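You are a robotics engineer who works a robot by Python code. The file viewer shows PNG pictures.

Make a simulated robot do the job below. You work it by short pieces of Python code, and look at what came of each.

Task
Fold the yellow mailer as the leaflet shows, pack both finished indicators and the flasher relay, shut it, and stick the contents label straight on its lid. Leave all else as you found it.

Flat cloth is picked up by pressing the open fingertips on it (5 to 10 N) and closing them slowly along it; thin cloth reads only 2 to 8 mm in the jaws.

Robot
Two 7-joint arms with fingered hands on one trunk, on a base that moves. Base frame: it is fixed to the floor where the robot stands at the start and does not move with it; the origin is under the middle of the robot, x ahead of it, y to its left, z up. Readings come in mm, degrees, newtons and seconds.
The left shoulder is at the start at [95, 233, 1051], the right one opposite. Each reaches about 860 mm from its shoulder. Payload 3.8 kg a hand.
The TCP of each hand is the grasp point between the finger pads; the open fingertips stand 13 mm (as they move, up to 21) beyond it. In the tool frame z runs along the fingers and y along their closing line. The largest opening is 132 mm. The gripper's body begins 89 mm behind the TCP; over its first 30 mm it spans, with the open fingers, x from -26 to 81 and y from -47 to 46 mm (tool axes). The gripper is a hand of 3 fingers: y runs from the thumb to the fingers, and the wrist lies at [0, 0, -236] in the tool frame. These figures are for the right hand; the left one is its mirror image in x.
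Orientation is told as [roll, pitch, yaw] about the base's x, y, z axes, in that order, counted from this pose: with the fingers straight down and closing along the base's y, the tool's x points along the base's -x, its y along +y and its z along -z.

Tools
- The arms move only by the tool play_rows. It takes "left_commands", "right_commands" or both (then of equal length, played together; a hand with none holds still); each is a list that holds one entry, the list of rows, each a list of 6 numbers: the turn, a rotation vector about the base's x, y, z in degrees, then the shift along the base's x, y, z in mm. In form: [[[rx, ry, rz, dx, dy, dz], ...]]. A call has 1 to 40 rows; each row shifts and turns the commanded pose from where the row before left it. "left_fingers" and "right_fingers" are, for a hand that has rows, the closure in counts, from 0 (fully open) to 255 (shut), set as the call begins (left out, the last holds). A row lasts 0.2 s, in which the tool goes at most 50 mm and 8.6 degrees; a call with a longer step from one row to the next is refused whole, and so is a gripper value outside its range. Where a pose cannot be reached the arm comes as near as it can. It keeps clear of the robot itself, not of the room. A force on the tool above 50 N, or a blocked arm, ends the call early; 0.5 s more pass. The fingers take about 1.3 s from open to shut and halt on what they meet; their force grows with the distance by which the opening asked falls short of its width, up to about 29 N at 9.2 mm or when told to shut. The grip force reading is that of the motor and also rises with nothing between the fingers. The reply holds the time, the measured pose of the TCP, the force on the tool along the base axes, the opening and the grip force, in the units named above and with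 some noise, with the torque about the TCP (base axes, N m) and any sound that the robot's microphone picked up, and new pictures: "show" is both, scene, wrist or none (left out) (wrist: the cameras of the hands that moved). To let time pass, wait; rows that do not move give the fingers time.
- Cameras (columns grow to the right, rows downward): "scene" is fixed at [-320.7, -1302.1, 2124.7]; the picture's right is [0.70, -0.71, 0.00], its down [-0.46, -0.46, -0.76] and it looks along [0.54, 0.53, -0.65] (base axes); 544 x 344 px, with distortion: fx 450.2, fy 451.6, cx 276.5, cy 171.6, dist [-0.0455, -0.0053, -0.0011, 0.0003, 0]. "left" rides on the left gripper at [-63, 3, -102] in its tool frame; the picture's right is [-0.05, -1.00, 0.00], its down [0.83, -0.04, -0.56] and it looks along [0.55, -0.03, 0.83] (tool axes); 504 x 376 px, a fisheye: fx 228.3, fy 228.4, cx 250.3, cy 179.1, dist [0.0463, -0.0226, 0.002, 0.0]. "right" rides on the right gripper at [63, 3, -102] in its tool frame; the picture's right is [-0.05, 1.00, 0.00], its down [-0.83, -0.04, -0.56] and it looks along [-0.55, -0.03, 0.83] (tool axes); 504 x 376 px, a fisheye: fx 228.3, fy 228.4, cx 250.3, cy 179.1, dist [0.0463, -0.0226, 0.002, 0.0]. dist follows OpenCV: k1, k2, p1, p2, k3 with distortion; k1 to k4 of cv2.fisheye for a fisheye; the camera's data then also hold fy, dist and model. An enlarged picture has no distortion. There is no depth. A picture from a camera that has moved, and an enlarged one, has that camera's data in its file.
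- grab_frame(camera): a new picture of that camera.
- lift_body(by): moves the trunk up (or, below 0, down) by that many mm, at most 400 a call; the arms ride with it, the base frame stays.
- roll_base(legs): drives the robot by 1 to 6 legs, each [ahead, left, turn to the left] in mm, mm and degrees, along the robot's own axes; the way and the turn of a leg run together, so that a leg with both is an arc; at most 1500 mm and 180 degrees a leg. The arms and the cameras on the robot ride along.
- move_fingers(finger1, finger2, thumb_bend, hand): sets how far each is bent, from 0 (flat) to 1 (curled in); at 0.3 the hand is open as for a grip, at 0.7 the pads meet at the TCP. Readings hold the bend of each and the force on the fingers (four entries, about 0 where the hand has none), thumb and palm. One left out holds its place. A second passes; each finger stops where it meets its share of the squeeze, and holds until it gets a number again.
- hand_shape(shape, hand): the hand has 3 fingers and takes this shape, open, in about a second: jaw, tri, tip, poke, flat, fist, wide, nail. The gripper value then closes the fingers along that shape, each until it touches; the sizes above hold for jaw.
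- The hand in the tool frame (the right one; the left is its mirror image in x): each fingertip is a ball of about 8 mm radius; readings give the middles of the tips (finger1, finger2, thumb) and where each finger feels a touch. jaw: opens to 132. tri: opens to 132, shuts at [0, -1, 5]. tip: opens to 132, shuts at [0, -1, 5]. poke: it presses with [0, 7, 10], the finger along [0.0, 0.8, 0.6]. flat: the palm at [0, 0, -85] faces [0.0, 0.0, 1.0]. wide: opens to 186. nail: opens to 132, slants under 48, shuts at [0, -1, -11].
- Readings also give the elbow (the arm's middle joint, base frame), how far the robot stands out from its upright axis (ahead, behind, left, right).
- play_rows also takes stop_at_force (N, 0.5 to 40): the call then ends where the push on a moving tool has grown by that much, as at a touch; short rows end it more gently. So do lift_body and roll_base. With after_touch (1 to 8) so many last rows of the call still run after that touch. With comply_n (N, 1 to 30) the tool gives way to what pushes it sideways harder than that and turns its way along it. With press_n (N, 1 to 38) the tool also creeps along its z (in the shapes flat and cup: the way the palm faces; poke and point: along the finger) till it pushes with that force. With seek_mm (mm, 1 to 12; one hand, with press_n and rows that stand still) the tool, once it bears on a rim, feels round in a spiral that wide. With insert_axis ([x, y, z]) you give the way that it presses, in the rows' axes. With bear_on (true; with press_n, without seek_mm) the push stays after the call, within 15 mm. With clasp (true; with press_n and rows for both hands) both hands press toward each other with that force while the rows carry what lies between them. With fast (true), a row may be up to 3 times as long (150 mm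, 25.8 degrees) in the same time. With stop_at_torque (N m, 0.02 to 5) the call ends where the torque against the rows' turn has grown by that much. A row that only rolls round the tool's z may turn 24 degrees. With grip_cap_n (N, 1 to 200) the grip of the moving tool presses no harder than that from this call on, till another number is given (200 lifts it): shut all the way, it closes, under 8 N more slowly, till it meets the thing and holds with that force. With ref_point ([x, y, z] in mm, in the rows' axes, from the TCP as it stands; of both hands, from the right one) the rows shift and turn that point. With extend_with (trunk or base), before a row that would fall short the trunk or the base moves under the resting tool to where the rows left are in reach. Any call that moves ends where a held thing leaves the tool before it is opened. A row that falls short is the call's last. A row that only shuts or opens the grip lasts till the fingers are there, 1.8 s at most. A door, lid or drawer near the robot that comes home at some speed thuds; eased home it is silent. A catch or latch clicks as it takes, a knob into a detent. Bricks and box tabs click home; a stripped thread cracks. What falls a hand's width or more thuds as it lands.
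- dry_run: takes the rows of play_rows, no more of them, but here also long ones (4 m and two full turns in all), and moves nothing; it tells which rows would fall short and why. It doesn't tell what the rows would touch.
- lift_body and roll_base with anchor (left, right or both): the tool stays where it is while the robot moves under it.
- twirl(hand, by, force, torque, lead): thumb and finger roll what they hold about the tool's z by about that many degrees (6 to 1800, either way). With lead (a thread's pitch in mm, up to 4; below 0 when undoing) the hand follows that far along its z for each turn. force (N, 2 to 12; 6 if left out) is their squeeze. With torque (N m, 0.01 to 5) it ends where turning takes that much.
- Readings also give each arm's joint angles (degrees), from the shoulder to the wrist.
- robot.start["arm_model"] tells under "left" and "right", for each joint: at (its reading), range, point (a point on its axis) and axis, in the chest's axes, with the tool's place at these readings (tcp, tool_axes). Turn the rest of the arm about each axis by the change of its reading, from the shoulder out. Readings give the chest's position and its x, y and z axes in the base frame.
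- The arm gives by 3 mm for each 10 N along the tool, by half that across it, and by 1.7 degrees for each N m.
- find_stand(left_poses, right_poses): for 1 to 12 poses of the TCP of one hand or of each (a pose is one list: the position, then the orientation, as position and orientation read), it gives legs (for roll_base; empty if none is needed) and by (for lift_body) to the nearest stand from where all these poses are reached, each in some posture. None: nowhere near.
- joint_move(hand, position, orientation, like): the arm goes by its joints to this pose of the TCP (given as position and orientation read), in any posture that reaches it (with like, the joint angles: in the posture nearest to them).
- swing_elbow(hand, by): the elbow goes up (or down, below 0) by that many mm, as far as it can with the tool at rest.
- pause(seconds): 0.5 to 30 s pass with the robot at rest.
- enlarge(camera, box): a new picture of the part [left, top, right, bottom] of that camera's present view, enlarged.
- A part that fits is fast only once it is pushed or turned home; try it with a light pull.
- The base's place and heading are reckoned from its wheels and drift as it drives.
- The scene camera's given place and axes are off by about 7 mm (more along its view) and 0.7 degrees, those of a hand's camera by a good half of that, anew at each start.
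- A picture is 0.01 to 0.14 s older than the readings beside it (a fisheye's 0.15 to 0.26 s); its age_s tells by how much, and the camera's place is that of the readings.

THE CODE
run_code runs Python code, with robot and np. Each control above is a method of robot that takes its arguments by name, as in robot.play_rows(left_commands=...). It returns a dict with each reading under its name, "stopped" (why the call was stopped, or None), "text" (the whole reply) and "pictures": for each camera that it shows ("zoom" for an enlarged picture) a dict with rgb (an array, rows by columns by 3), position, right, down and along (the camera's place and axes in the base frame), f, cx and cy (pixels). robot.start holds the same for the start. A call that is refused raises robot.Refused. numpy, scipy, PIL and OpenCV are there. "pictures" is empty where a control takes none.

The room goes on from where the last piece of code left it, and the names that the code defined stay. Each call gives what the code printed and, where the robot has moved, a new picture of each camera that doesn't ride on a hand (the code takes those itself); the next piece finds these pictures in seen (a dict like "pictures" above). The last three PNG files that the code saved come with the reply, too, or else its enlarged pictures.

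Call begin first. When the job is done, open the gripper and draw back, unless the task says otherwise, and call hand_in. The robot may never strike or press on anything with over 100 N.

Request:
begin()

```text
The code runs in /workdir/runs/start0.
t: 0.0
left_position: [435.0, -68.1, 993.4]
left_orientation: [0.1, 0.0, -0.1]
left_wrist_force: [0.9, 0.1, 0.1]
left_torque: [0.04, 0.0, 0.02]
left_grip_width: 132.0
left_gripper_force: 0.0
left_shape: jaw
left_bend: [0.3, 0.3, 0.3]
left_finger forces: [0.1, 0.1, 0.0, 0.0, 0.0, 0.0]
left_fingertips: [[-12.2, 74.0, 5.1], [12.0, 74.3, 5.1], [0.0, -74.3, 4.0]]
left_joint angles: [127.7, 28.1, -54.5, 87.9, -80.8, 112.0, 1.3]
left_elbow: [411.1, 206.9, 1116.0]
right_position: [323.3, -390.7, 1022.6]
right_orientation: [0.1, 0.1, 0.1]
right_wrist_force: [-0.2, 0.6, -0.1]
right_torque: [0.03, 0.01, -0.03]
right_grip_width: 131.7
right_gripper_force: 0.1
right_shape: jaw
right_bend: [0.3, 0.3, 0.3]
right_finger forces: [0.0, 0.0, 0.1, 0.0, 0.1, 0.0]
right_fingertips: [[11.9, 73.5, 5.6], [-11.8, 73.8, 5.5], [-1.0, -74.8, 3.7]]
right_joint angles: [-15.7, 102.6, 82.1, 117.2, -60.5, 115.2, 133.1]
right_elbow: [114.6, -551.8, 1121.2]
trunk travel left (down, up): [-343.0, 139.0]
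robot x, y, heading: [3.5, -1.8, 0.0]
stands out: [521.0, 280.0, 299.0, 622.0]
chest position: [47.2, -0.4, 1040.8]
chest axes: [[0.8691, 0.0, -0.4947], [0.0, 1.0, 0.0], [0.4947, 0.0, 0.8691]]
at 0 s; pictures: scene
```

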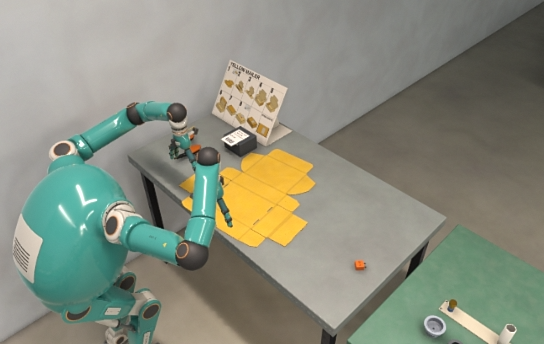

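```python
from PIL import Image
import cv2, json
print(robot.start.keys())
print(robot.start["arm_model"])
def save(p,name,s=1):
    im=Image.fromarray(p['rgb'])
    if s!=1: im=im.resize((int(im.width*s),int(im.height*s)),Image.LANCZOS)
    im.save(name)
r=robot.enlarge(camera='scene',box=[200,50,300,150]); save(r['pictures']['zoom'],'a.png')
print({k:v for k,v in r['pictures']['zoom'].items() if k!='rgb'}, r['pictures']['zoom']['rgb'].shape)
r=robot.grab_frame(camera='left'); save(r['pictures']['left'],'b.png',2)
print({k:v for k,v in r['pictures']['left'].items() if k!='rgb'})
r=robot.grab_frame(camera='right'); save(r['pictures']['right'],'c.png',2)
```

```text
dict_keys(['stopped', 'text', 't', 'left_position', 'left_orientation', 'left_wrist_force', 'left_torque', 'left_grip_width', 'left_gripper_force', 'left_shape', 'left_bend', 'left_finger forces', 'left_fingertips', 'left_joint angles', 'left_elbow', 'right_position', 'right_orientation', 'right_wrist_force', 'right_torque', 'right_grip_width', 'right_gripper_force', 'right_shape', 'right_bend', 'right_finger forces', 'right_fingertips', 'right_joint angles', 'right_elbow', 'trunk travel left (down, up)', 'robot x, y, heading', 'stands out', 'chest position', 'chest axes', 'pictures', 'arm_model'])
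{'left': {'at': [127.69, 28.08, -54.52, 87.9, -80.76, 112.03, 1.35], 'range': [[-66.0, 170.0], [-23.0, 147.0], [-147.0, 147.0], [2.0, 144.0], [-164.0, 164.0], [-115.0, 115.0], [-172.0, 172.0]], 'point': [[20.0, 173.9, 0.0], [36.1, 233.2, 31.4], [111.3, 233.5, 92.3], [279.8, 206.7, 243.0], [283.5, 119.6, 291.3], [242.1, -68.0, 355.1], [269.3, -68.0, 307.3]], 'axis': [[0.0, -0.9553, -0.2955], [-0.6114, -0.2339, 0.756], [-0.7771, -0.003, -0.6294], [0.5846, -0.3739, -0.72], [0.2045, 0.9267, -0.3152], [0.8688, -0.0235, 0.4946], [-0.4947, 0.0, 0.869]], 'slides': [False, False, False, False, False, False, False], 'tcp': [359.1, -68.0, 149.7], 'tool_axes': [[-0.869, 0.0, -0.4947], [0.0, 1.0, 0.0], [0.4947, 0.0, -0.869]]}, 'right': {'at': [-15.68, 102.58, 82.15, 117.2, -60.52, 115.16, 133.1], 'range': [[-66.0, 170.0], [-23.0, 147.0], [-147.0, 147.0], [2.0, 144.0], [-164.0, 164.0], [-115.0, 115.0], [-172.0, 172.0]], 'point': [[20.0, -173.9, 0.0], [14.5, -242.7, 0.7], [12.4, -337.0, 22.1], [19.3, -551.3, 98.4], [58.8, -515.5, 182.6], [132.5, -390.3, 323.6], [159.7, -390.4, 275.8]], 'axis': [[0.0, -0.9553, 0.2955], [-0.9628, 0.0798, 0.2581], [-0.0217, -0.9751, 0.2207], [-0.917, 0.1074, 0.3842], [0.3642, 0.6183, 0.6964], [-0.5929, 0.7306, -0.3386], [0.4952, -0.0008, -0.8688]], 'slides': [False, False, False, False, False, False, False], 'tcp': [249.5, -390.5, 118.2], 'tool_axes': [[-0.8688, 0.0006, -0.4952], [0.0009, 1.0, -0.0004], [0.4952, -0.0008, -0.8688]]}}
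{'position': array([ -320.7, -1302.1,  2124.7]), 'right': array([ 0.7022, -0.712 ,  0.    ]), 'down': array([-0.462 , -0.4556, -0.7609]), 'along': array([ 0.5418,  0.5343, -0.6489]), 'f': 1554.0, 'cx': 363.7, 'cy': 419.9, 'age_s': 0.108} (346, 544, 3)
{'position': array([ 496.3,  -64.5, 1095.7]), 'right': array([ 0.0522, -0.9987, -0.0013]), 'down': array([-0.8309, -0.0442,  0.5547]), 'along': array([-0.554 , -0.0279, -0.832 ]), 'f': 228.3, 'cx': 250.3, 'cy': 179.1, 'fy': 228.4, 'dist': array([ 0.0463, -0.0226,  0.002 ,  0.    ]), 'model': 'fisheye', 'age_s': 0.165}
at 0 s; pictures: a.png, b.png, c.png
```

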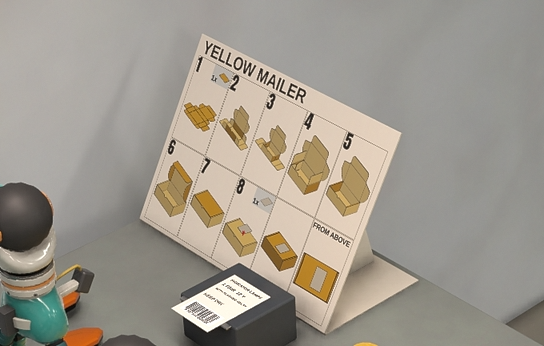

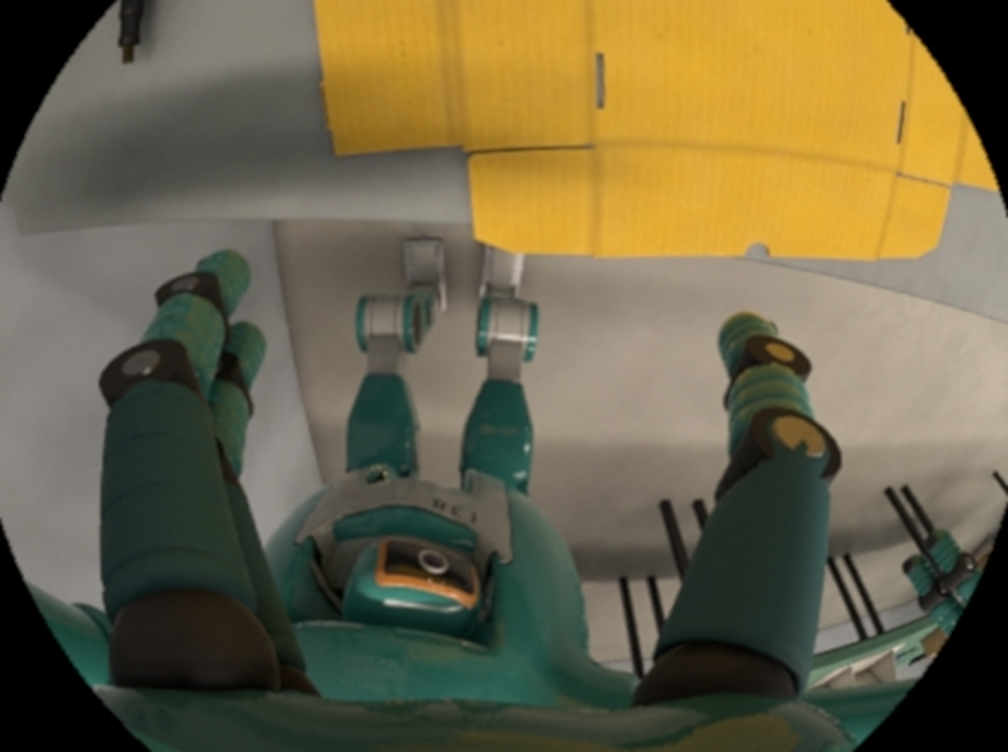

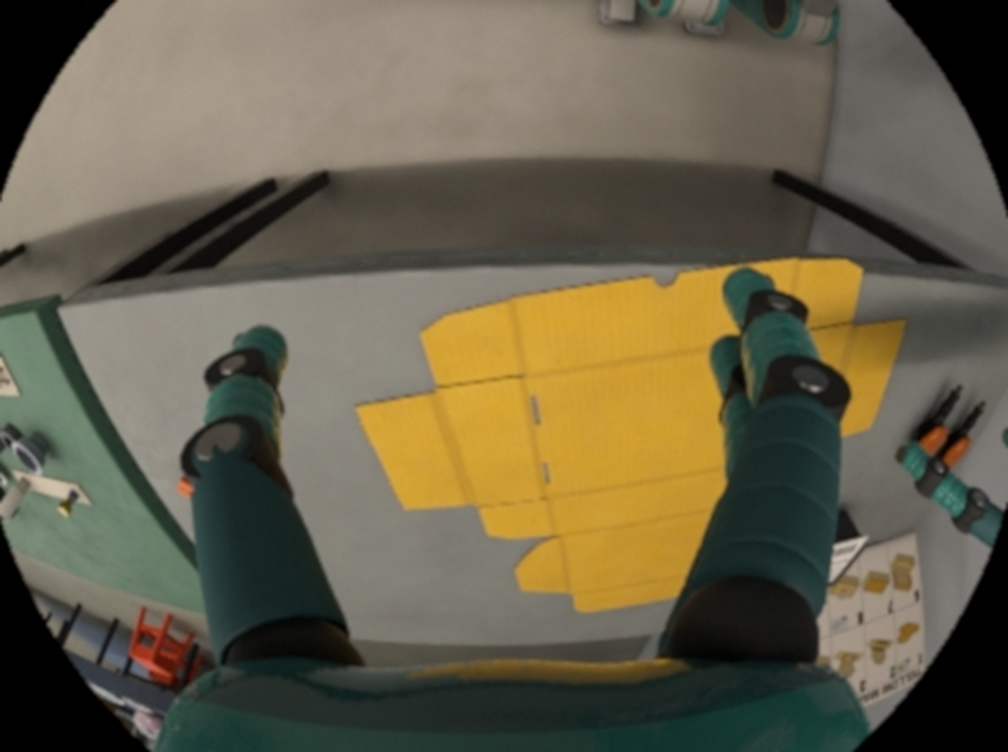

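```python
r=robot.enlarge(camera='scene',box=[212,55,290,105]); save(r['pictures']['zoom'],'a.png',2)
r=robot.enlarge(camera='scene',box=[206,92,284,142]); save(r['pictures']['zoom'],'b.png',2)
r=robot.enlarge(camera='scene',box=[150,110,350,260]); save(r['pictures']['zoom'],'c.png',2)
```

```text
at 0 s; pictures: a.png, b.png, c.png
```

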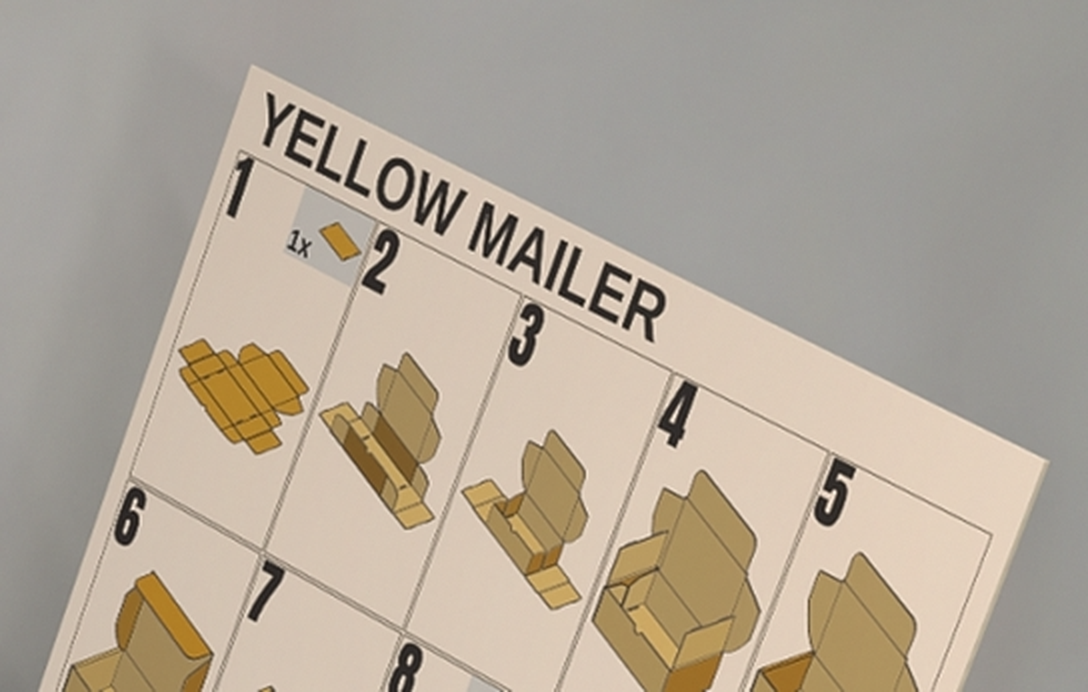

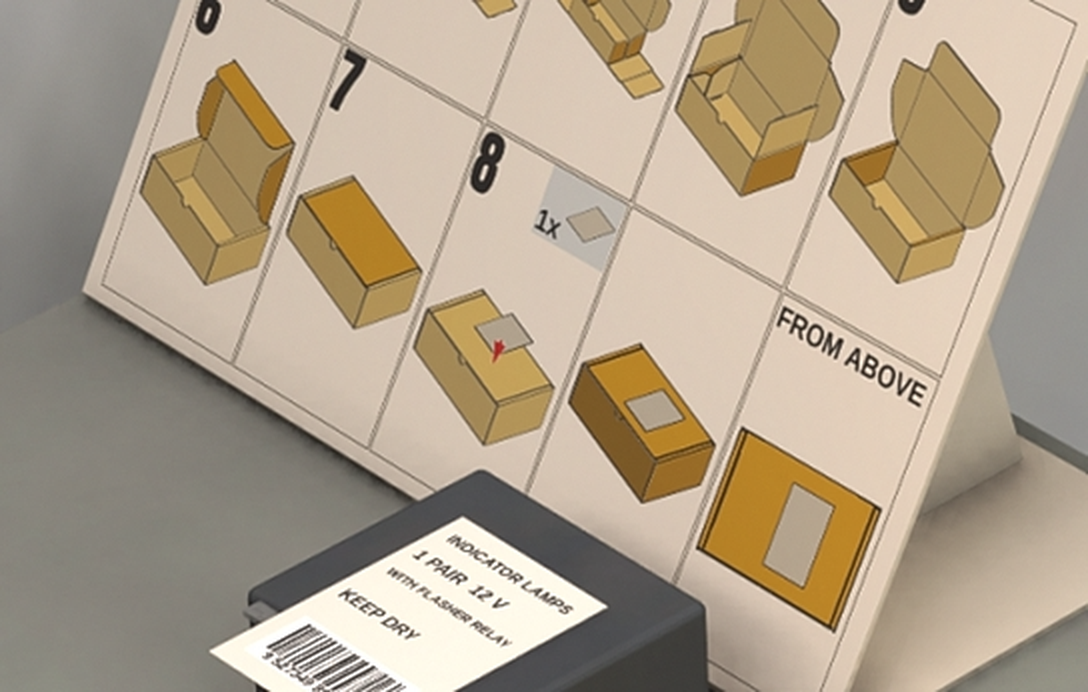

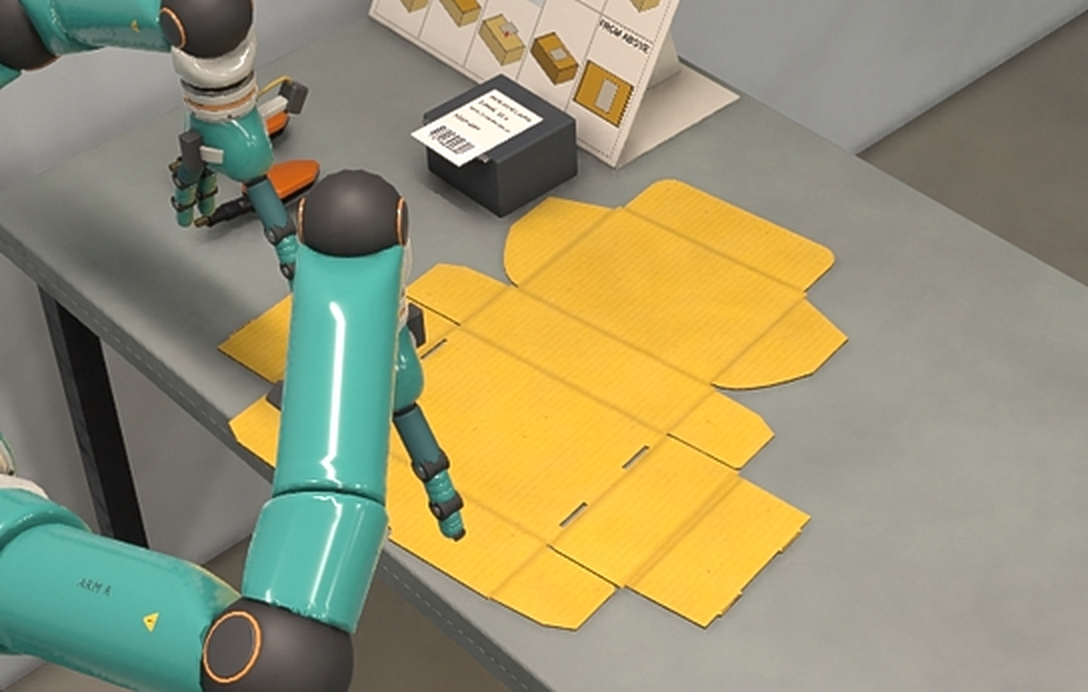

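```python
from scipy.spatial.transform import Rotation as Rot
np.set_printoptions(precision=1,suppress=True,linewidth=160)
def project(p,P):
    P=np.asarray(P,float); d=P-p['position']
    x=d@p['right']; y=d@p['down']; z=d@p['along']
    fx=p['f']; fy=p.get('fy',fx)
    if p.get('model')=='fisheye':
        r=np.hypot(x,y)+1e-12; th=np.arctan2(r,z); k=p['dist']
        td=th*(1+k[0]*th**2+k[1]*th**4+k[2]*th**6+k[3]*th**8)
        u=x/r*td; v=y/r*td
    else:
        u=x/z; v=y/z
        if 'dist' in p and p['dist'] is not None:
            k1,k2,p1,p2,k3=p['dist']; r2=u*u+v*v
            f=1+k1*r2+k2*r2**2+k3*r2**3
            u,v=u*f+2*p1*u*v+p2*(r2+2*u*u), v*f+p1*(r2+2*v*v)+2*p2*u*v
    return np.stack([u*fx+p['cx'],v*fy+p['cy']],-1)
def ray(p,uv):
    fx=p['f']; fy=p.get('fy',fx)
    u=(uv[0]-p['cx'])/fx; v=(uv[1]-p['cy'])/fy
    if p.get('model')=='fisheye':
        td=np.hypot(u,v)+1e-12; th=td; k=p['dist']
        for i in range(30): th=td/(1+k[0]*th**2+k[1]*th**4+k[2]*th**6+k[3]*th**8)
        d=np.array([u/td*np.sin(th),v/td*np.sin(th),np.cos(th)])
    else:
        if 'dist' in p and p['dist'] is not None:
            u,v=cv2.undistortPoints(np.array([[[u,v]]],float),np.eye(3),np.array(p['dist'],float))[0,0]
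        d=np.array([u,v,1.0])
    d=d[0]*p['right']+d[1]*p['down']+d[2]*p['along']
    return d/np.linalg.norm(d)
def onz(p,uv,z):
    d=ray(p,uv); return p['position']+d*(z-p['position'][2])/d[2]
def tri(*obs):
    A=np.zeros((3,3)); b=np.zeros(3)
    for p,uv in obs:
        d=ray(p,uv); M=np.eye(3)-np.outer(d,d); A+=M; b+=M@p['position']
    X=np.linalg.solve(A,b)
    return X,[float(np.linalg.norm(np.cross(X-p['position'],ray(p,uv)))) for p,uv in obs]
def ortho(p,z,xr,yr,s=1.5,grid=50,name=None):
    # top view: up = +x, left = +y
    xs=np.arange(xr[1],xr[0],-1/s); ys=np.arange(yr[1],yr[0],-1/s)
    Y,X=np.meshgrid(ys,xs); P=np.stack([X,Y,np.full_like(X,z)],-1)
    uv=project(p,P).astype(np.float32)
    im=cv2.remap(p['rgb'],uv[...,0],uv[...,1],cv2.INTER_CUBIC)
    im=np.ascontiguousarray(im)
    if grid:
        ov=im.copy()
        for x in np.arange(np.ceil(xr[0]/grid)*grid,xr[1],grid):
            r_=int(round((xr[1]-x)*s)); cv2.line(ov,(0,r_),(im.shape[1],r_),(0,0,255),1); cv2.putText(im,str(int(x)),(2,r_-2),0,0.4,(255,0,0),1); cv2.putText(ov,str(int(x)),(2,r_-2),0,0.4,(255,0,0),1)
        for y in np.arange(np.ceil(yr[0]/grid)*grid,yr[1],grid):
            c=int(round((yr[1]-y)*s)); cv2.line(ov,(c,0),(c,im.shape[0]),(0,0,255),1); cv2.putText(im,str(int(y)),(c+2,12),0,0.4,(255,0,0),1); cv2.putText(ov,str(int(y)),(c+2,12),0,0.4,(255,0,0),1)
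        im=cv2.addWeighted(im,0.75,ov,0.25,0)
    if name: Image.fromarray(im).save(name)
    return im
def grab(c): return robot.grab_frame(camera=c)['pictures'][c]
def zoom(c,box): return robot.enlarge(camera=c,box=[int(b) for b in box])['pictures']['zoom']
L0=grab('left'); R0=grab('right'); S0=grab('scene')
print({k:v for k,v in S0.items() if k!='rgb'})
# notch and slot
print(tri((L0,(757/2,250/2)),(R0,(665/2,283/2))))
print(tri((L0,(902/2,122/2)),(R0,(535/2,410/2))))
print(tri((L0,(335/2,154/2)),(R0,(905/2,321/2))))
Z0=zoom('scene',[150,110,350,260])
print(tri((L0,(902/2,122/2)),(R0,(535/2,410/2)),(Z0,(573/2,515/2))))
print(tri((L0,(335/2,154/2)),(R0,(905/2,321/2)),(Z0,(219/2,348/2))))
print(tri((R0,(357/2,406/2)),(Z0,(708/2,628/2))))
```

```text
{'position': array([ -320.7, -1302.1,  2124.7]), 'right': array([ 0.7, -0.7,  0. ]), 'down': array([-0.5, -0.5, -0.8]), 'along': array([ 0.5,  0.5, -0.6]), 'f': 450.2, 'cx': 276.5, 'cy': 171.6, 'fy': 451.6, 'dist': array([-0., -0., -0.,  0.,  0.]), 'model': 'radial', 'age_s': 0.108}
(array([ 408.1, -262.2,  799.4]), [3.141033703068592, 3.141033703068681])
(array([ 534.5, -370.9,  801.6]), [0.351878114086428, 0.3518781140863517])
(array([453.6,  42. , 793.5]), [2.293456356283097, 2.293456356283175])
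(array([ 525.6, -369.4,  799.8]), [8.844527236567833, 8.414834276587596, 16.779143711030795])
(array([447.7,  50.8, 778.5]), [2.523286183891849, 13.872934431241267, 15.275073290539021])
(array([ 509.7, -538.3,  800.5]), [11.219799965368676, 11.219799965368527])
at 0 s; pictures: 011_zoom.png
```

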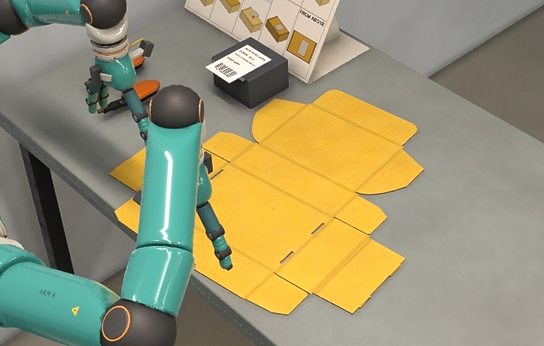

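```python
Z1=zoom('scene',[110,60,460,340])
ortho(Z1,797,(300,1150),(-1100,400),s=0.8,grid=100,name='a.png')
ortho(R0,797,(300,1150),(-1100,400),s=0.8,grid=100,name='b.png')
save(zoom('scene',[330,240,390,285]),'c.png')
```

```text
at 0 s; pictures: a.png, b.png, c.png
```

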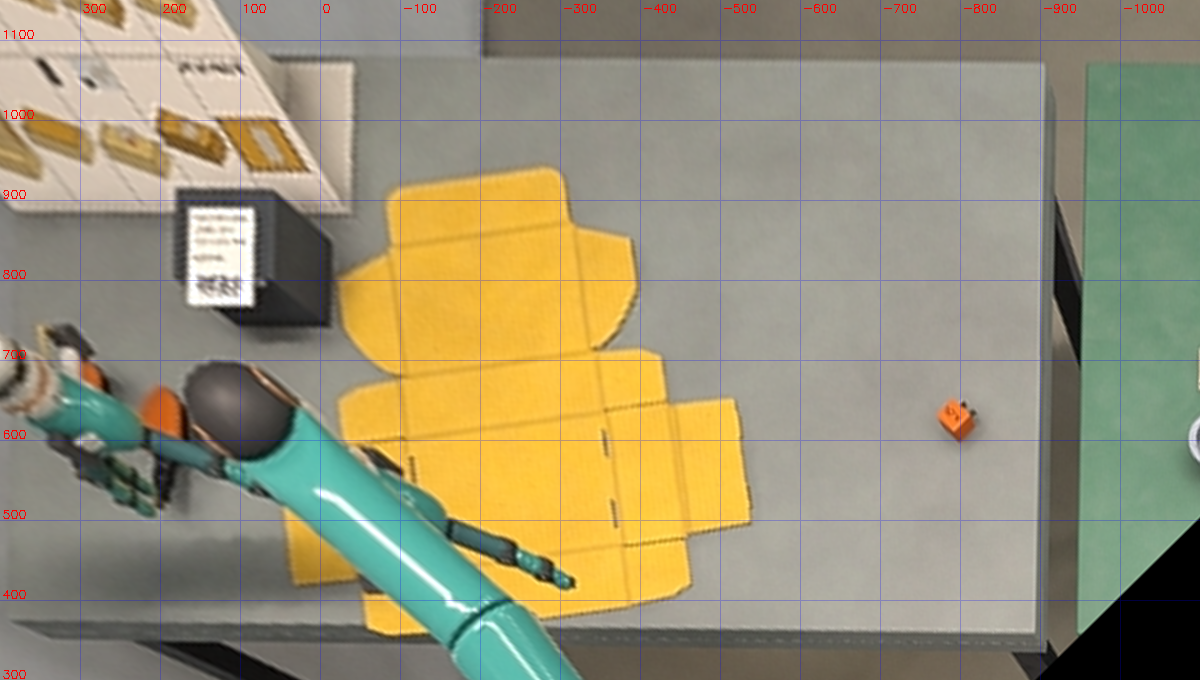

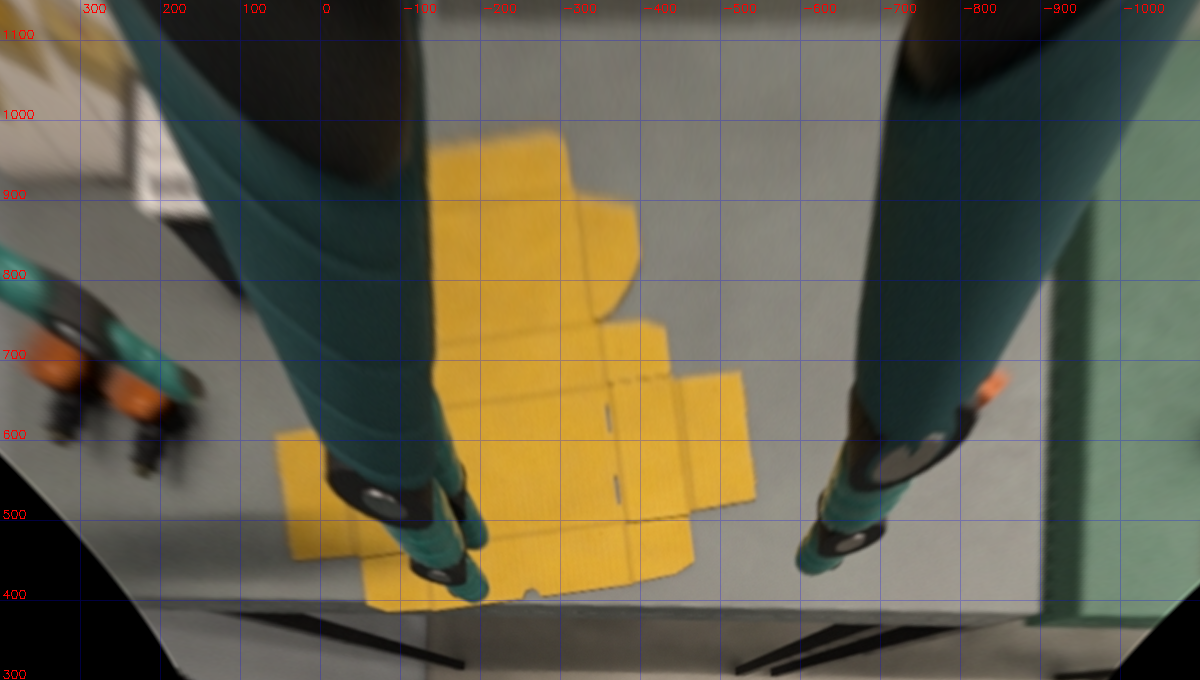

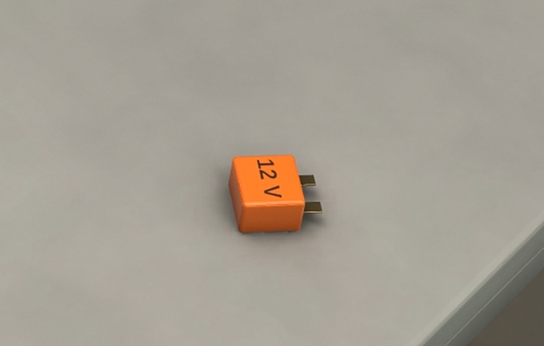

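```python
import time
save(zoom('scene',[160,115,225,165]),'a.png',2)
save(zoom('scene',[235,190,315,250]),'b.png',2)
save(zoom('scene',[235,140,325,205]),'c.png',2)
print(robot.start['text'][:200])
```

```text
t: 0.0
left_position: [435.0, -68.1, 993.4]
left_orientation: [0.1, 0.0, -0.1]
left_wrist_force: [0.9, 0.1, 0.1]
left_torque: [0.04, 0.0, 0.02]
left_grip_width: 132.0
left_gripper_force: 0.0
left_shap
at 0 s; pictures: a.png, b.png, c.png
```

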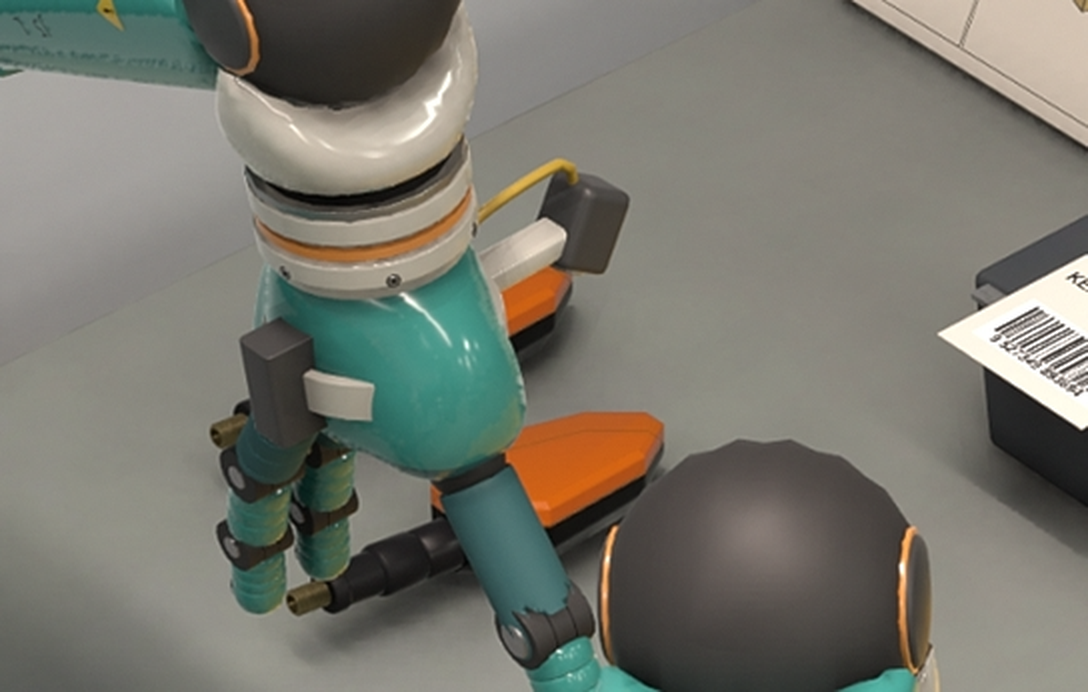

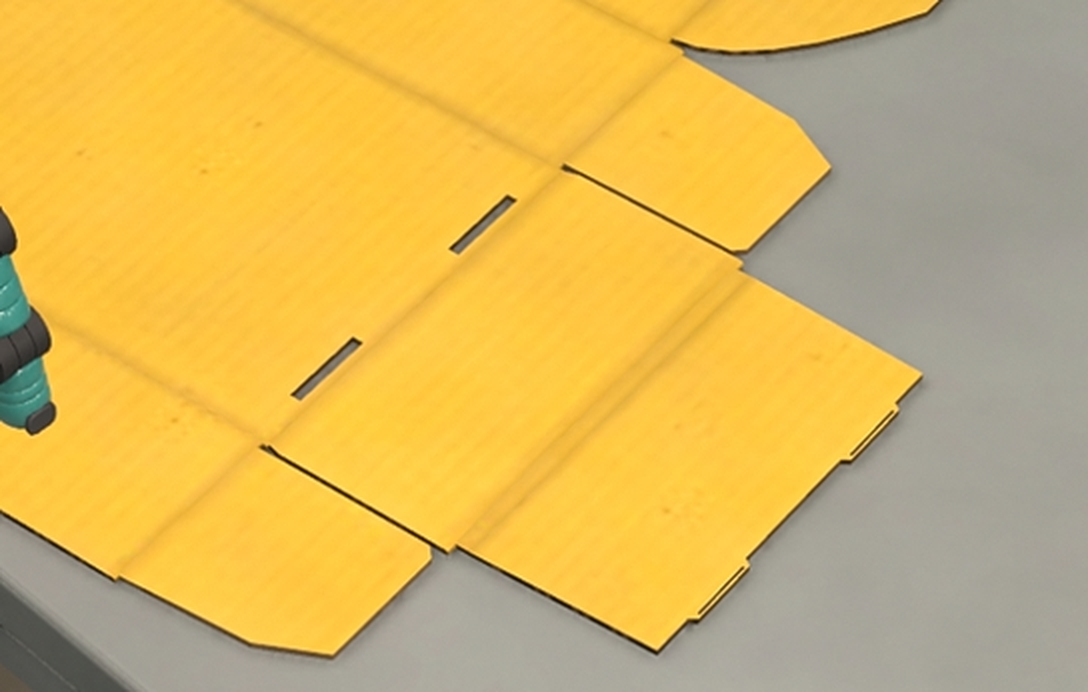

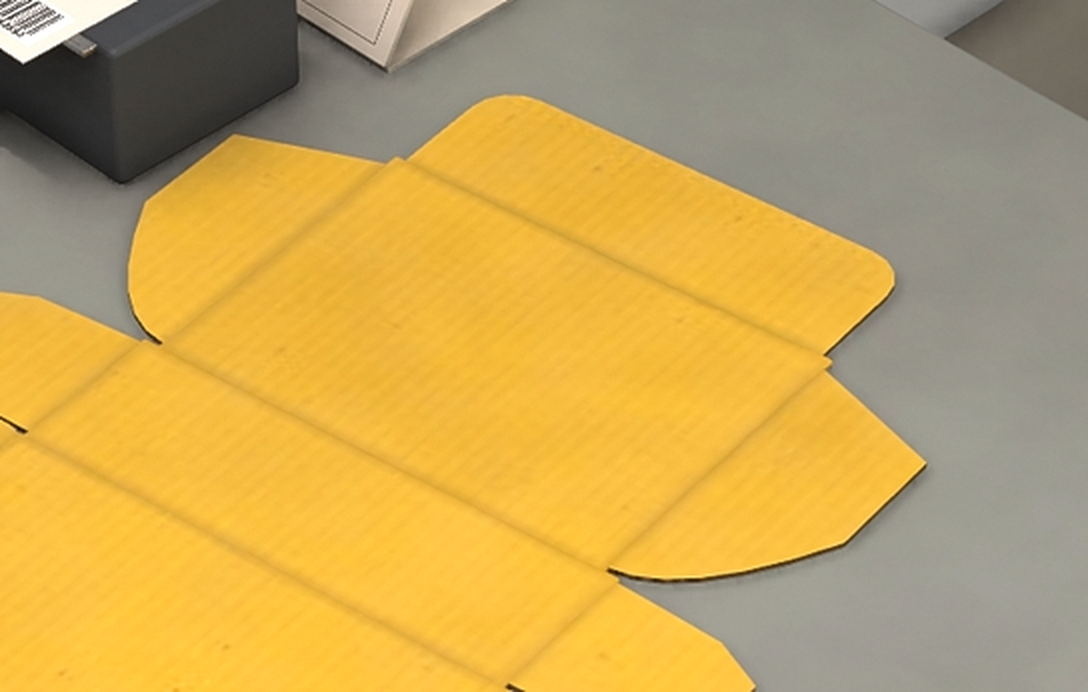

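```python
R00=np.diag([-1.,1,-1])
def o2R(o): return Rot.from_euler('xyz',o,degrees=True).as_matrix()@R00
def R2o(R): return Rot.from_matrix(R@R00.T).as_euler('xyz',degrees=True)
def unit(v): v=np.asarray(v,float); return v/np.linalg.norm(v)
def Rzy(z,y):
    z=unit(z); y=np.asarray(y,float); y=unit(y-z*(y@z)); return np.stack([np.cross(y,z),y,z],1)
def Rzx(z,x):
    z=unit(z); x=np.asarray(x,float); x=unit(x-z*(x@z)); return np.stack([x,np.cross(z,x),z],1)
def rv(axis,deg): return Rot.from_rotvec(unit(axis)*np.radians(deg)).as_matrix()
ST=dict(robot.start)
def upd(r):
    for k,v in r.items():
        if k not in('pictures',): ST[k]=v
    return r
def pose(h): return np.array(ST[h+'_position'],float), o2R(ST[h+'_orientation'])
def rows_to(p0,R0,p1,R1,step=40,astep=7,n=None):
    w=Rot.from_matrix(R1@R0.T).as_rotvec(degrees=True); d=np.asarray(p1,float)-p0
    if n is None: n=max(1,int(np.ceil(max(np.linalg.norm(d)/step,np.linalg.norm(w)/astep))))
    return [list(map(float,np.r_[w/n,d/n]))]*n
def path_rows(h,wps,step=40,astep=7,start=None):
    p,R=pose(h) if start is None else start; rows=[]
    for q,Q in wps:
        q=p if q is None else np.asarray(q,float); Q=R if Q is None else Q
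        rows+=rows_to(p,R,q,Q,step,astep); p,R=q,Q
    return rows
def brief(h):
    print(h[0].upper(),'p',np.array(ST[h+'_position']),'o',np.array(ST[h+'_orientation']),'F',np.array(ST[h+'_wrist_force']),'T',ST[h+'_torque'],'w',ST[h+'_grip_width'],'g',ST[h+'_gripper_force'],'ff',ST[h+'_finger forces'],'q',np.round(ST[h+'_joint angles']).astype(int).tolist())
KNOWN=set(robot.start.keys())
def extra(r):
    out=[]
    for l in r['text'].split('\n'):
        k=l.split(':')[0]
        if k not in KNOWN and l.strip(): out.append(l)
    if out: print('   >>',' | '.join(out))
def play(L=None,R=None,lf=None,rf=None,quiet=False,**kw):
    n=max(len(L or []),len(R or []))
    if L is not None: L=L+[[0.]*6]*(n-len(L))
    if R is not None: R=R+[[0.]*6]*(n-len(R))
    for i in range(0,n,40):
        a=dict(kw)
        if L is not None:
            a['left_commands']=[L[i:i+40]]
            if lf is not None: a['left_fingers']=int(lf)
        if R is not None:
            a['right_commands']=[R[i:i+40]]
            if rf is not None: a['right_fingers']=int(rf)
        r=upd(robot.play_rows(**a))
        if not quiet or r['stopped']: extra(r)
        if r['stopped']:
            print('STOPPED',r['stopped']); break
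    if not quiet:
        if L is not None: brief('left')
        if R is not None: brief('right')
    return r
def playh(h,rows,f=None,**kw):
    return play(L=rows,lf=f,**kw) if h=='left' else play(R=rows,rf=f,**kw)
def go(h,p=None,R=None,f=None,step=40,astep=7,**kw): return playh(h,path_rows(h,[(p,R)],step,astep),f,**kw)
def gop(h,wps,f=None,step=40,astep=7,**kw): return playh(h,path_rows(h,wps,step,astep),f,**kw)
def dry(h,wps,step=40,astep=7):
    p,R=pose(h); rows=[]
    for q,Q in wps:
        q=p if q is None else np.asarray(q,float); Q=R if Q is None else Q
        rows+=rows_to(p,R,q,Q,n=1); p,R=q,Q
    r=robot.dry_run(**{h+'_commands':[rows]}); print(r['text']); return r
AM=robot.start['arm_model']
def fk(h,q,chest=None,allp=False):
    m=AM[h]; Rm=np.eye(3); t=np.zeros(3); pts=[]; axs=[]
    for i in range(7):
        a=np.array(m['axis'][i]); c=np.array(m['point'][i])
        pts.append(Rm@c+t); axs.append(Rm@unit(a))
        Ri=rv(a,q[i]-m['at'][i]); t=Rm@(c-Ri@c)+t; Rm=Rm@Ri
    p=Rm@np.array(m['tcp'])+t; T=Rm@np.array(m['tool_axes']).T
    cp,cA=chest if chest is not None else (np.array(ST['chest position']),np.array(ST['chest axes']).T)
    if allp: return cA@p+cp,cA@T,np.array([cA@x+cp for x in pts]),np.array([cA@x for x in axs])
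    return cA@p+cp,cA@T
for h in('left','right'):
    print(fk(h,ST[h+'_joint angles'],allp=True)[:3],pose(h))
Rv=Rzx((0.7,-0.71,0),(0.54,0.53,-0.65)); print(R2o(Rv))
dry('right',[((500,-680,1100),Rv)])
dry('left',[((450,150,1100),None)])
```

```text
(array([433.6, -68.5, 993.5]), array([[-1.,  0.,  0.],
       [ 0.,  1., -0.],
       [-0., -0., -1.]]), array([[  64.6,  173.5, 1030.9],
       [  94.1,  232.8, 1050.2],
       [ 189.6,  233.1, 1066. ],
       [ 410.6,  206.4, 1113.7],
       [ 437.7,  119.3, 1153.9],
       [ 433.3,  -68.2, 1229.9],
       [ 433.3,  -68.3, 1174.9]])) (array([435. , -68.1, 993.4]), array([[-1.,  0.,  0.],
       [ 0.,  1.,  0.],
       [-0.,  0., -1.]]))
(array([ 322.3, -391. , 1019.8]), array([[-1.,  0., -0.],
       [ 0.,  1., -0.],
       [ 0., -0., -1.]]), array([[  64.6, -174.3, 1030.9],
       [  60.1, -243.1, 1034.2],
       [  68.9, -337.4, 1053.9],
       [ 112.7, -551.7, 1116.8],
       [ 188.8, -515.9, 1170.4],
       [ 322.7, -390.6, 1256.2],
       [ 322.6, -390.8, 1201.2]])) (array([ 323.3, -390.7, 1022.6]), array([[-1., -0., -0.],
       [-0.,  1.,  0.],
       [ 0.,  0., -1.]]))
[  90.   -40.7 -135.4]
right hand would fall short: row 1 (row 1: joint 5, 7 at its end (1 is at the shoulder); short by 16.0 mm and 6.0 degrees; another posture of the arm reaches the last pose; with extend_with the robot looks for a place from which the rows are in reach)
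right fingertips at the last pose, as now bent (base frame): [[544.0, -643.0, 1147.0], [531.0, -656.0, 1163.0], [468.0, -717.0, 1042.0]]
every row is in reach
left fingertips at the last pose, as now bent (base frame): [[461.0, 224.0, 1096.0], [437.0, 224.0, 1096.0], [449.0, 75.0, 1097.0]]
at 0 s; pictures: scene
```

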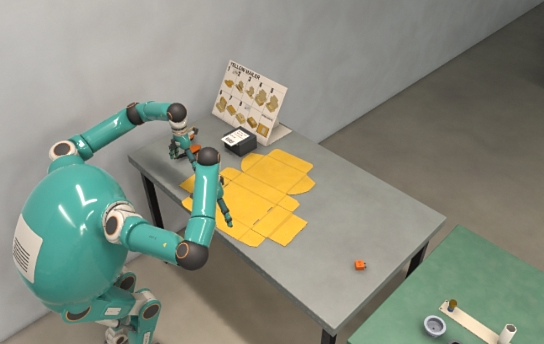

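```python
from scipy.optimize import least_squares
def ik(h,p,R,q0=None,chest=None,margin=4,w0=0.02):
    rg=np.array(AM[h]['range']); lo=rg[:,0]+margin; hi=rg[:,1]-margin
    q0=np.array(ST[h+'_joint angles'] if q0 is None else q0,float); qs=np.clip(q0,lo+.01,hi-.01)
    def res(q):
        pp,RR=fk(h,q,chest)
        return np.r_[pp-p,Rot.from_matrix(RR@R.T).as_rotvec(degrees=True)*4,(q-q0)*w0]
    s=least_squares(res,qs,bounds=(lo,hi),max_nfev=60)
    e=res(s.x); return s.x,np.linalg.norm(e[:3]),np.linalg.norm(e[3:6])/4
def ikall(h,p,R,n=12,chest=None):
    rg=np.array(AM[h]['range']); out=[]; rs=np.random.RandomState(0)
    for i in range(n):
        q,e,a=ik(h,np.array(p,float),R,rs.uniform(rg[:,0],rg[:,1])*0.7,chest,w0=0.005)
        if e<2 and a<1: out.append(q)
    return out
Rv=Rzx((0.7,-0.71,0),(-0.54,-0.53,0.65))
for q in ikall('right',(500,-680,1100),Rv,6): print(q)
Rm_=o2R([0,0,90])
dry('right',[((400,-500,1050),o2R([0,0,60])),((450,-600,1080),o2R([0,0,100])),((500,-680,1100),Rv)])
dry('right',[((400,-500,1050),o2R([0,0,-60]))])
print(R2o(Rv))
```

```text
[ -18.3   85.4   58.7  113.6   10.6  -62.5 -142.8]
[ 61.9  36.5  56.7 117.1   0.7 -72.6 131.5]
[  12.5   72.6   46.8  114.9    9.8  -66.5 -166.6]
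[ 98.9  20.6  80.  118.   -6.3 -70.3  84.4]
right hand would fall short: row 1, 2, 3 (row 1: joint 1, 6 at its end (1 is at the shoulder); short by 8.0 mm and 3.0 degrees; another posture of the arm reaches the last pose; with extend_with the robot looks for a place from which the rows are in reach)
right fingertips at the last pose, as now bent (base frame): [[463.0, -724.0, 1050.0], [476.0, -711.0, 1035.0], [537.0, -648.0, 1156.0]]
right hand would fall short: row 1 (row 1: joint 1, 6 at its end (1 is at the shoulder); short by 13.0 mm and 5.0 degrees; another posture of the arm reaches the last pose; with extend_with the robot looks for a place from which the rows are in reach)
right fingertips at the last pose, as now bent (base frame): [[458.0, -453.0, 1043.0], [470.0, -473.0, 1044.0], [335.0, -537.0, 1045.0]]
[-90.   40.7  44.6]
at 0 s; pictures: scene
```

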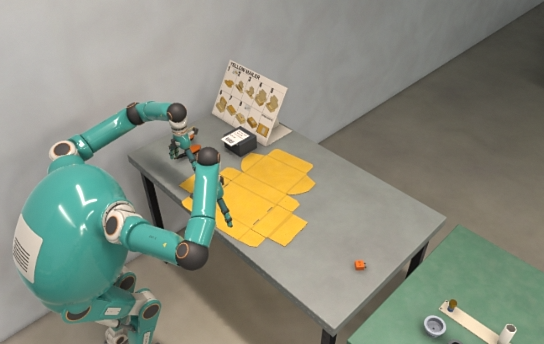

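```python
r=upd(robot.lift_body(by=130)); print(r['text'])
```

```text
t: 2.2
left_position: [435.9, -68.8, 1121.2]
left_orientation: [0.1, 0.1, -0.2]
left_wrist_force: [0.4, 0.5, -0.7]
left_torque: [0.04, 0.01, -0.01]
left_grip_width: 132.0
left_gripper_force: 0.0
left_shape: jaw
left_bend: [0.3, 0.3, 0.3]
left_finger forces: [0.0, 0.1, 0.0, 0.0, 0.0, 0.1]
left_fingertips: [[-12.2, 74.0, 5.1], [12.0, 74.3, 5.1], [0.0, -74.3, 4.0]]
left_joint angles: [111.9, 23.8, -62.8, 74.7, -79.4, 104.2, -12.7]
left_elbow: [343.1, 207.3, 1278.5]
right_position: [324.4, -392.3, 1149.1]
right_orientation: [-0.1, 0.4, 0.0]
right_wrist_force: [-0.1, -0.5, 0.1]
right_torque: [0.01, 0.0, 0.0]
right_grip_width: 131.7
right_gripper_force: 0.0
right_shape: jaw
right_bend: [0.3, 0.3, 0.3]
right_finger forces: [0.0, 0.0, 0.1, 0.0, 0.0, 0.0]
right_fingertips: [[11.9, 73.5, 5.6], [-11.8, 73.8, 5.5], [-1.0, -74.8, 3.7]]
right_joint angles: [-3.7, 117.5, 34.1, 109.0, -57.8, 98.3, 121.5]
right_elbow: [63.2, -525.7, 1330.3]
trunk travel left (down, up): [-473.0, 9.0]
robot x, y, heading: [3.5, -1.8, 0.0]
stands out: [524.0, 280.0, 301.0, 600.0]
chest position: [-9.6, 0.3, 1177.7]
chest axes: [[0.9871, 0.0001, -0.1602], [-0.0001, 1.0, 0.0002], [0.1602, -0.0002, 0.9871]]
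at 2 s; pictures: scene
```

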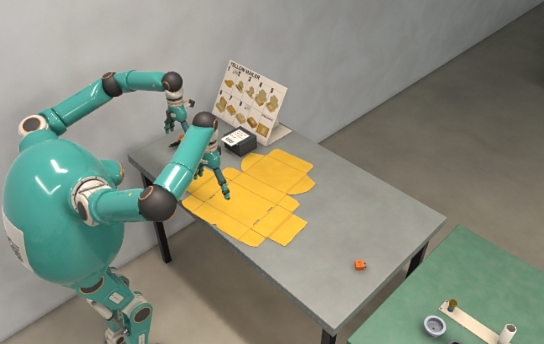

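```python
for q in ikall('right',(450,-680,1150),Rv,8): print(q)
Rv2=Rzx((0.7,-0.71,0),(0.54,0.53,-0.65))
for q in ikall('right',(450,-680,1150),Rv2,8): print('b',q)
dry('right',[((450,-680,1150),Rv2)])
dry('right',[((450,-680,1150),Rv)])
RL=rv((0,1,0),-35)@o2R([0,0,0])
dry('left',[((560,150,1080),RL)])
```

```text
[ -2.  129.  -27.6 114.6  -1.5 -64.  -75.9]
[ 39.8  16.6  59.1 116.7   2.1 -57.8 122.7]
[  -4.8   67.5   26.4  114.5   -4.4  -59.9 -152.5]
[ 53.4  10.   71.4 117.1   4.2 -58.8 102.9]
[  -8.3   72.3   25.3  114.2   -4.5  -60.3 -145.9]
[ -17.4   83.2   24.5  113.7   -4.5  -61.3 -131.2]
b [ 12.8  42.7  36.7 115.5  -2.6 -58.   -8.6]
b [ 54.2 117.7 -72.1 117.1  -5.  -63.4  85.4]
b [ 18.2  36.   40.8 115.8  -1.7 -57.7 -19.4]
b [ 37.9  17.9  57.4 116.6   1.8 -57.7 -54.2]
b [ 23.6  30.1  45.1 116.   -0.8 -57.5 -29.6]
right hand would fall short: row 1 (row 1: joint 5, 7 at its end (1 is at the shoulder); short by 35.0 mm and 14.0 degrees; another posture of the arm reaches the last pose; with extend_with the robot looks for a place from which the rows are in reach)
right fingertips at the last pose, as now bent (base frame): [[493.0, -642.0, 1201.0], [480.0, -654.0, 1216.0], [417.0, -715.0, 1095.0]]
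right hand would fall short: row 1 (row 1: joint 5 at its end (1 is at the shoulder); short by 29.0 mm and 10.0 degrees; another posture of the arm reaches the last pose; with extend_with the robot looks for a place from which the rows are in reach)
right fingertips at the last pose, as now bent (base frame): [[412.0, -722.0, 1104.0], [425.0, -709.0, 1088.0], [487.0, -647.0, 1209.0]]
every row is in reach
left fingertips at the last pose, as now bent (base frame): [[571.0, 225.0, 1086.0], [551.0, 225.0, 1072.0], [561.0, 76.0, 1080.0]]
at 2 s; pictures: scene
```

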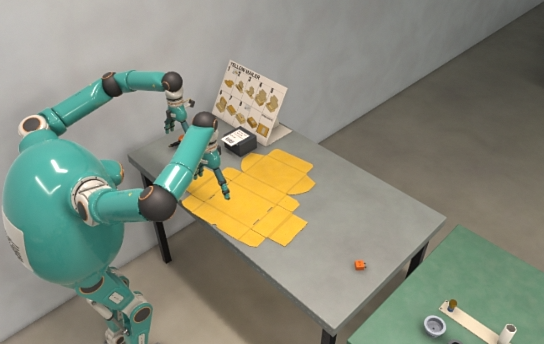

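```python
def jm(h,p,R,like=None):
    a=dict(hand=h,position=[float(x) for x in p],orientation=[float(x) for x in R2o(R)])
    if like is not None: a['like']=[float(x) for x in like]
    r=upd(robot.joint_move(**a)); extra(r); brief(h); return r
go('left',(560,150,1080),RL)
L1=grab('left'); save(L1,'a.png',2)
try: jm('right',(450,-680,1150),Rv2,[12.8,42.7,36.7,115.5,-2.6,-58,-8.6])
except Exception as e: print(e)
```

```text
>> left joints allow a turn about the tool's z of: [160.0, -210.0]
L p [ 556.8  150.2 1083.7] o [ -0.4 -35.1   0.2] F [-0.5  0.4 -1. ] T [-0.02, -0.01, -0.01] w 132.0 g 0.0 ff [0.1, 0.0, 0.0, 0.0, 0.0, 0.0] q [98, 62, -69, 110, -111, 81, -18]
R p [ 450.9 -681.3 1149.7] o [  89.8  -40.6 -135.4] F [ 1.2 -0.9  0.1] T [0.01, -0.02, -0.02] w 131.7 g 0.1 ff [0.0, 0.0, 0.0, 0.0, 0.0, 0.1] q [-28, 91, 28, 113, -4, -62, 59]
at 9 s; pictures: scene, a.png
```

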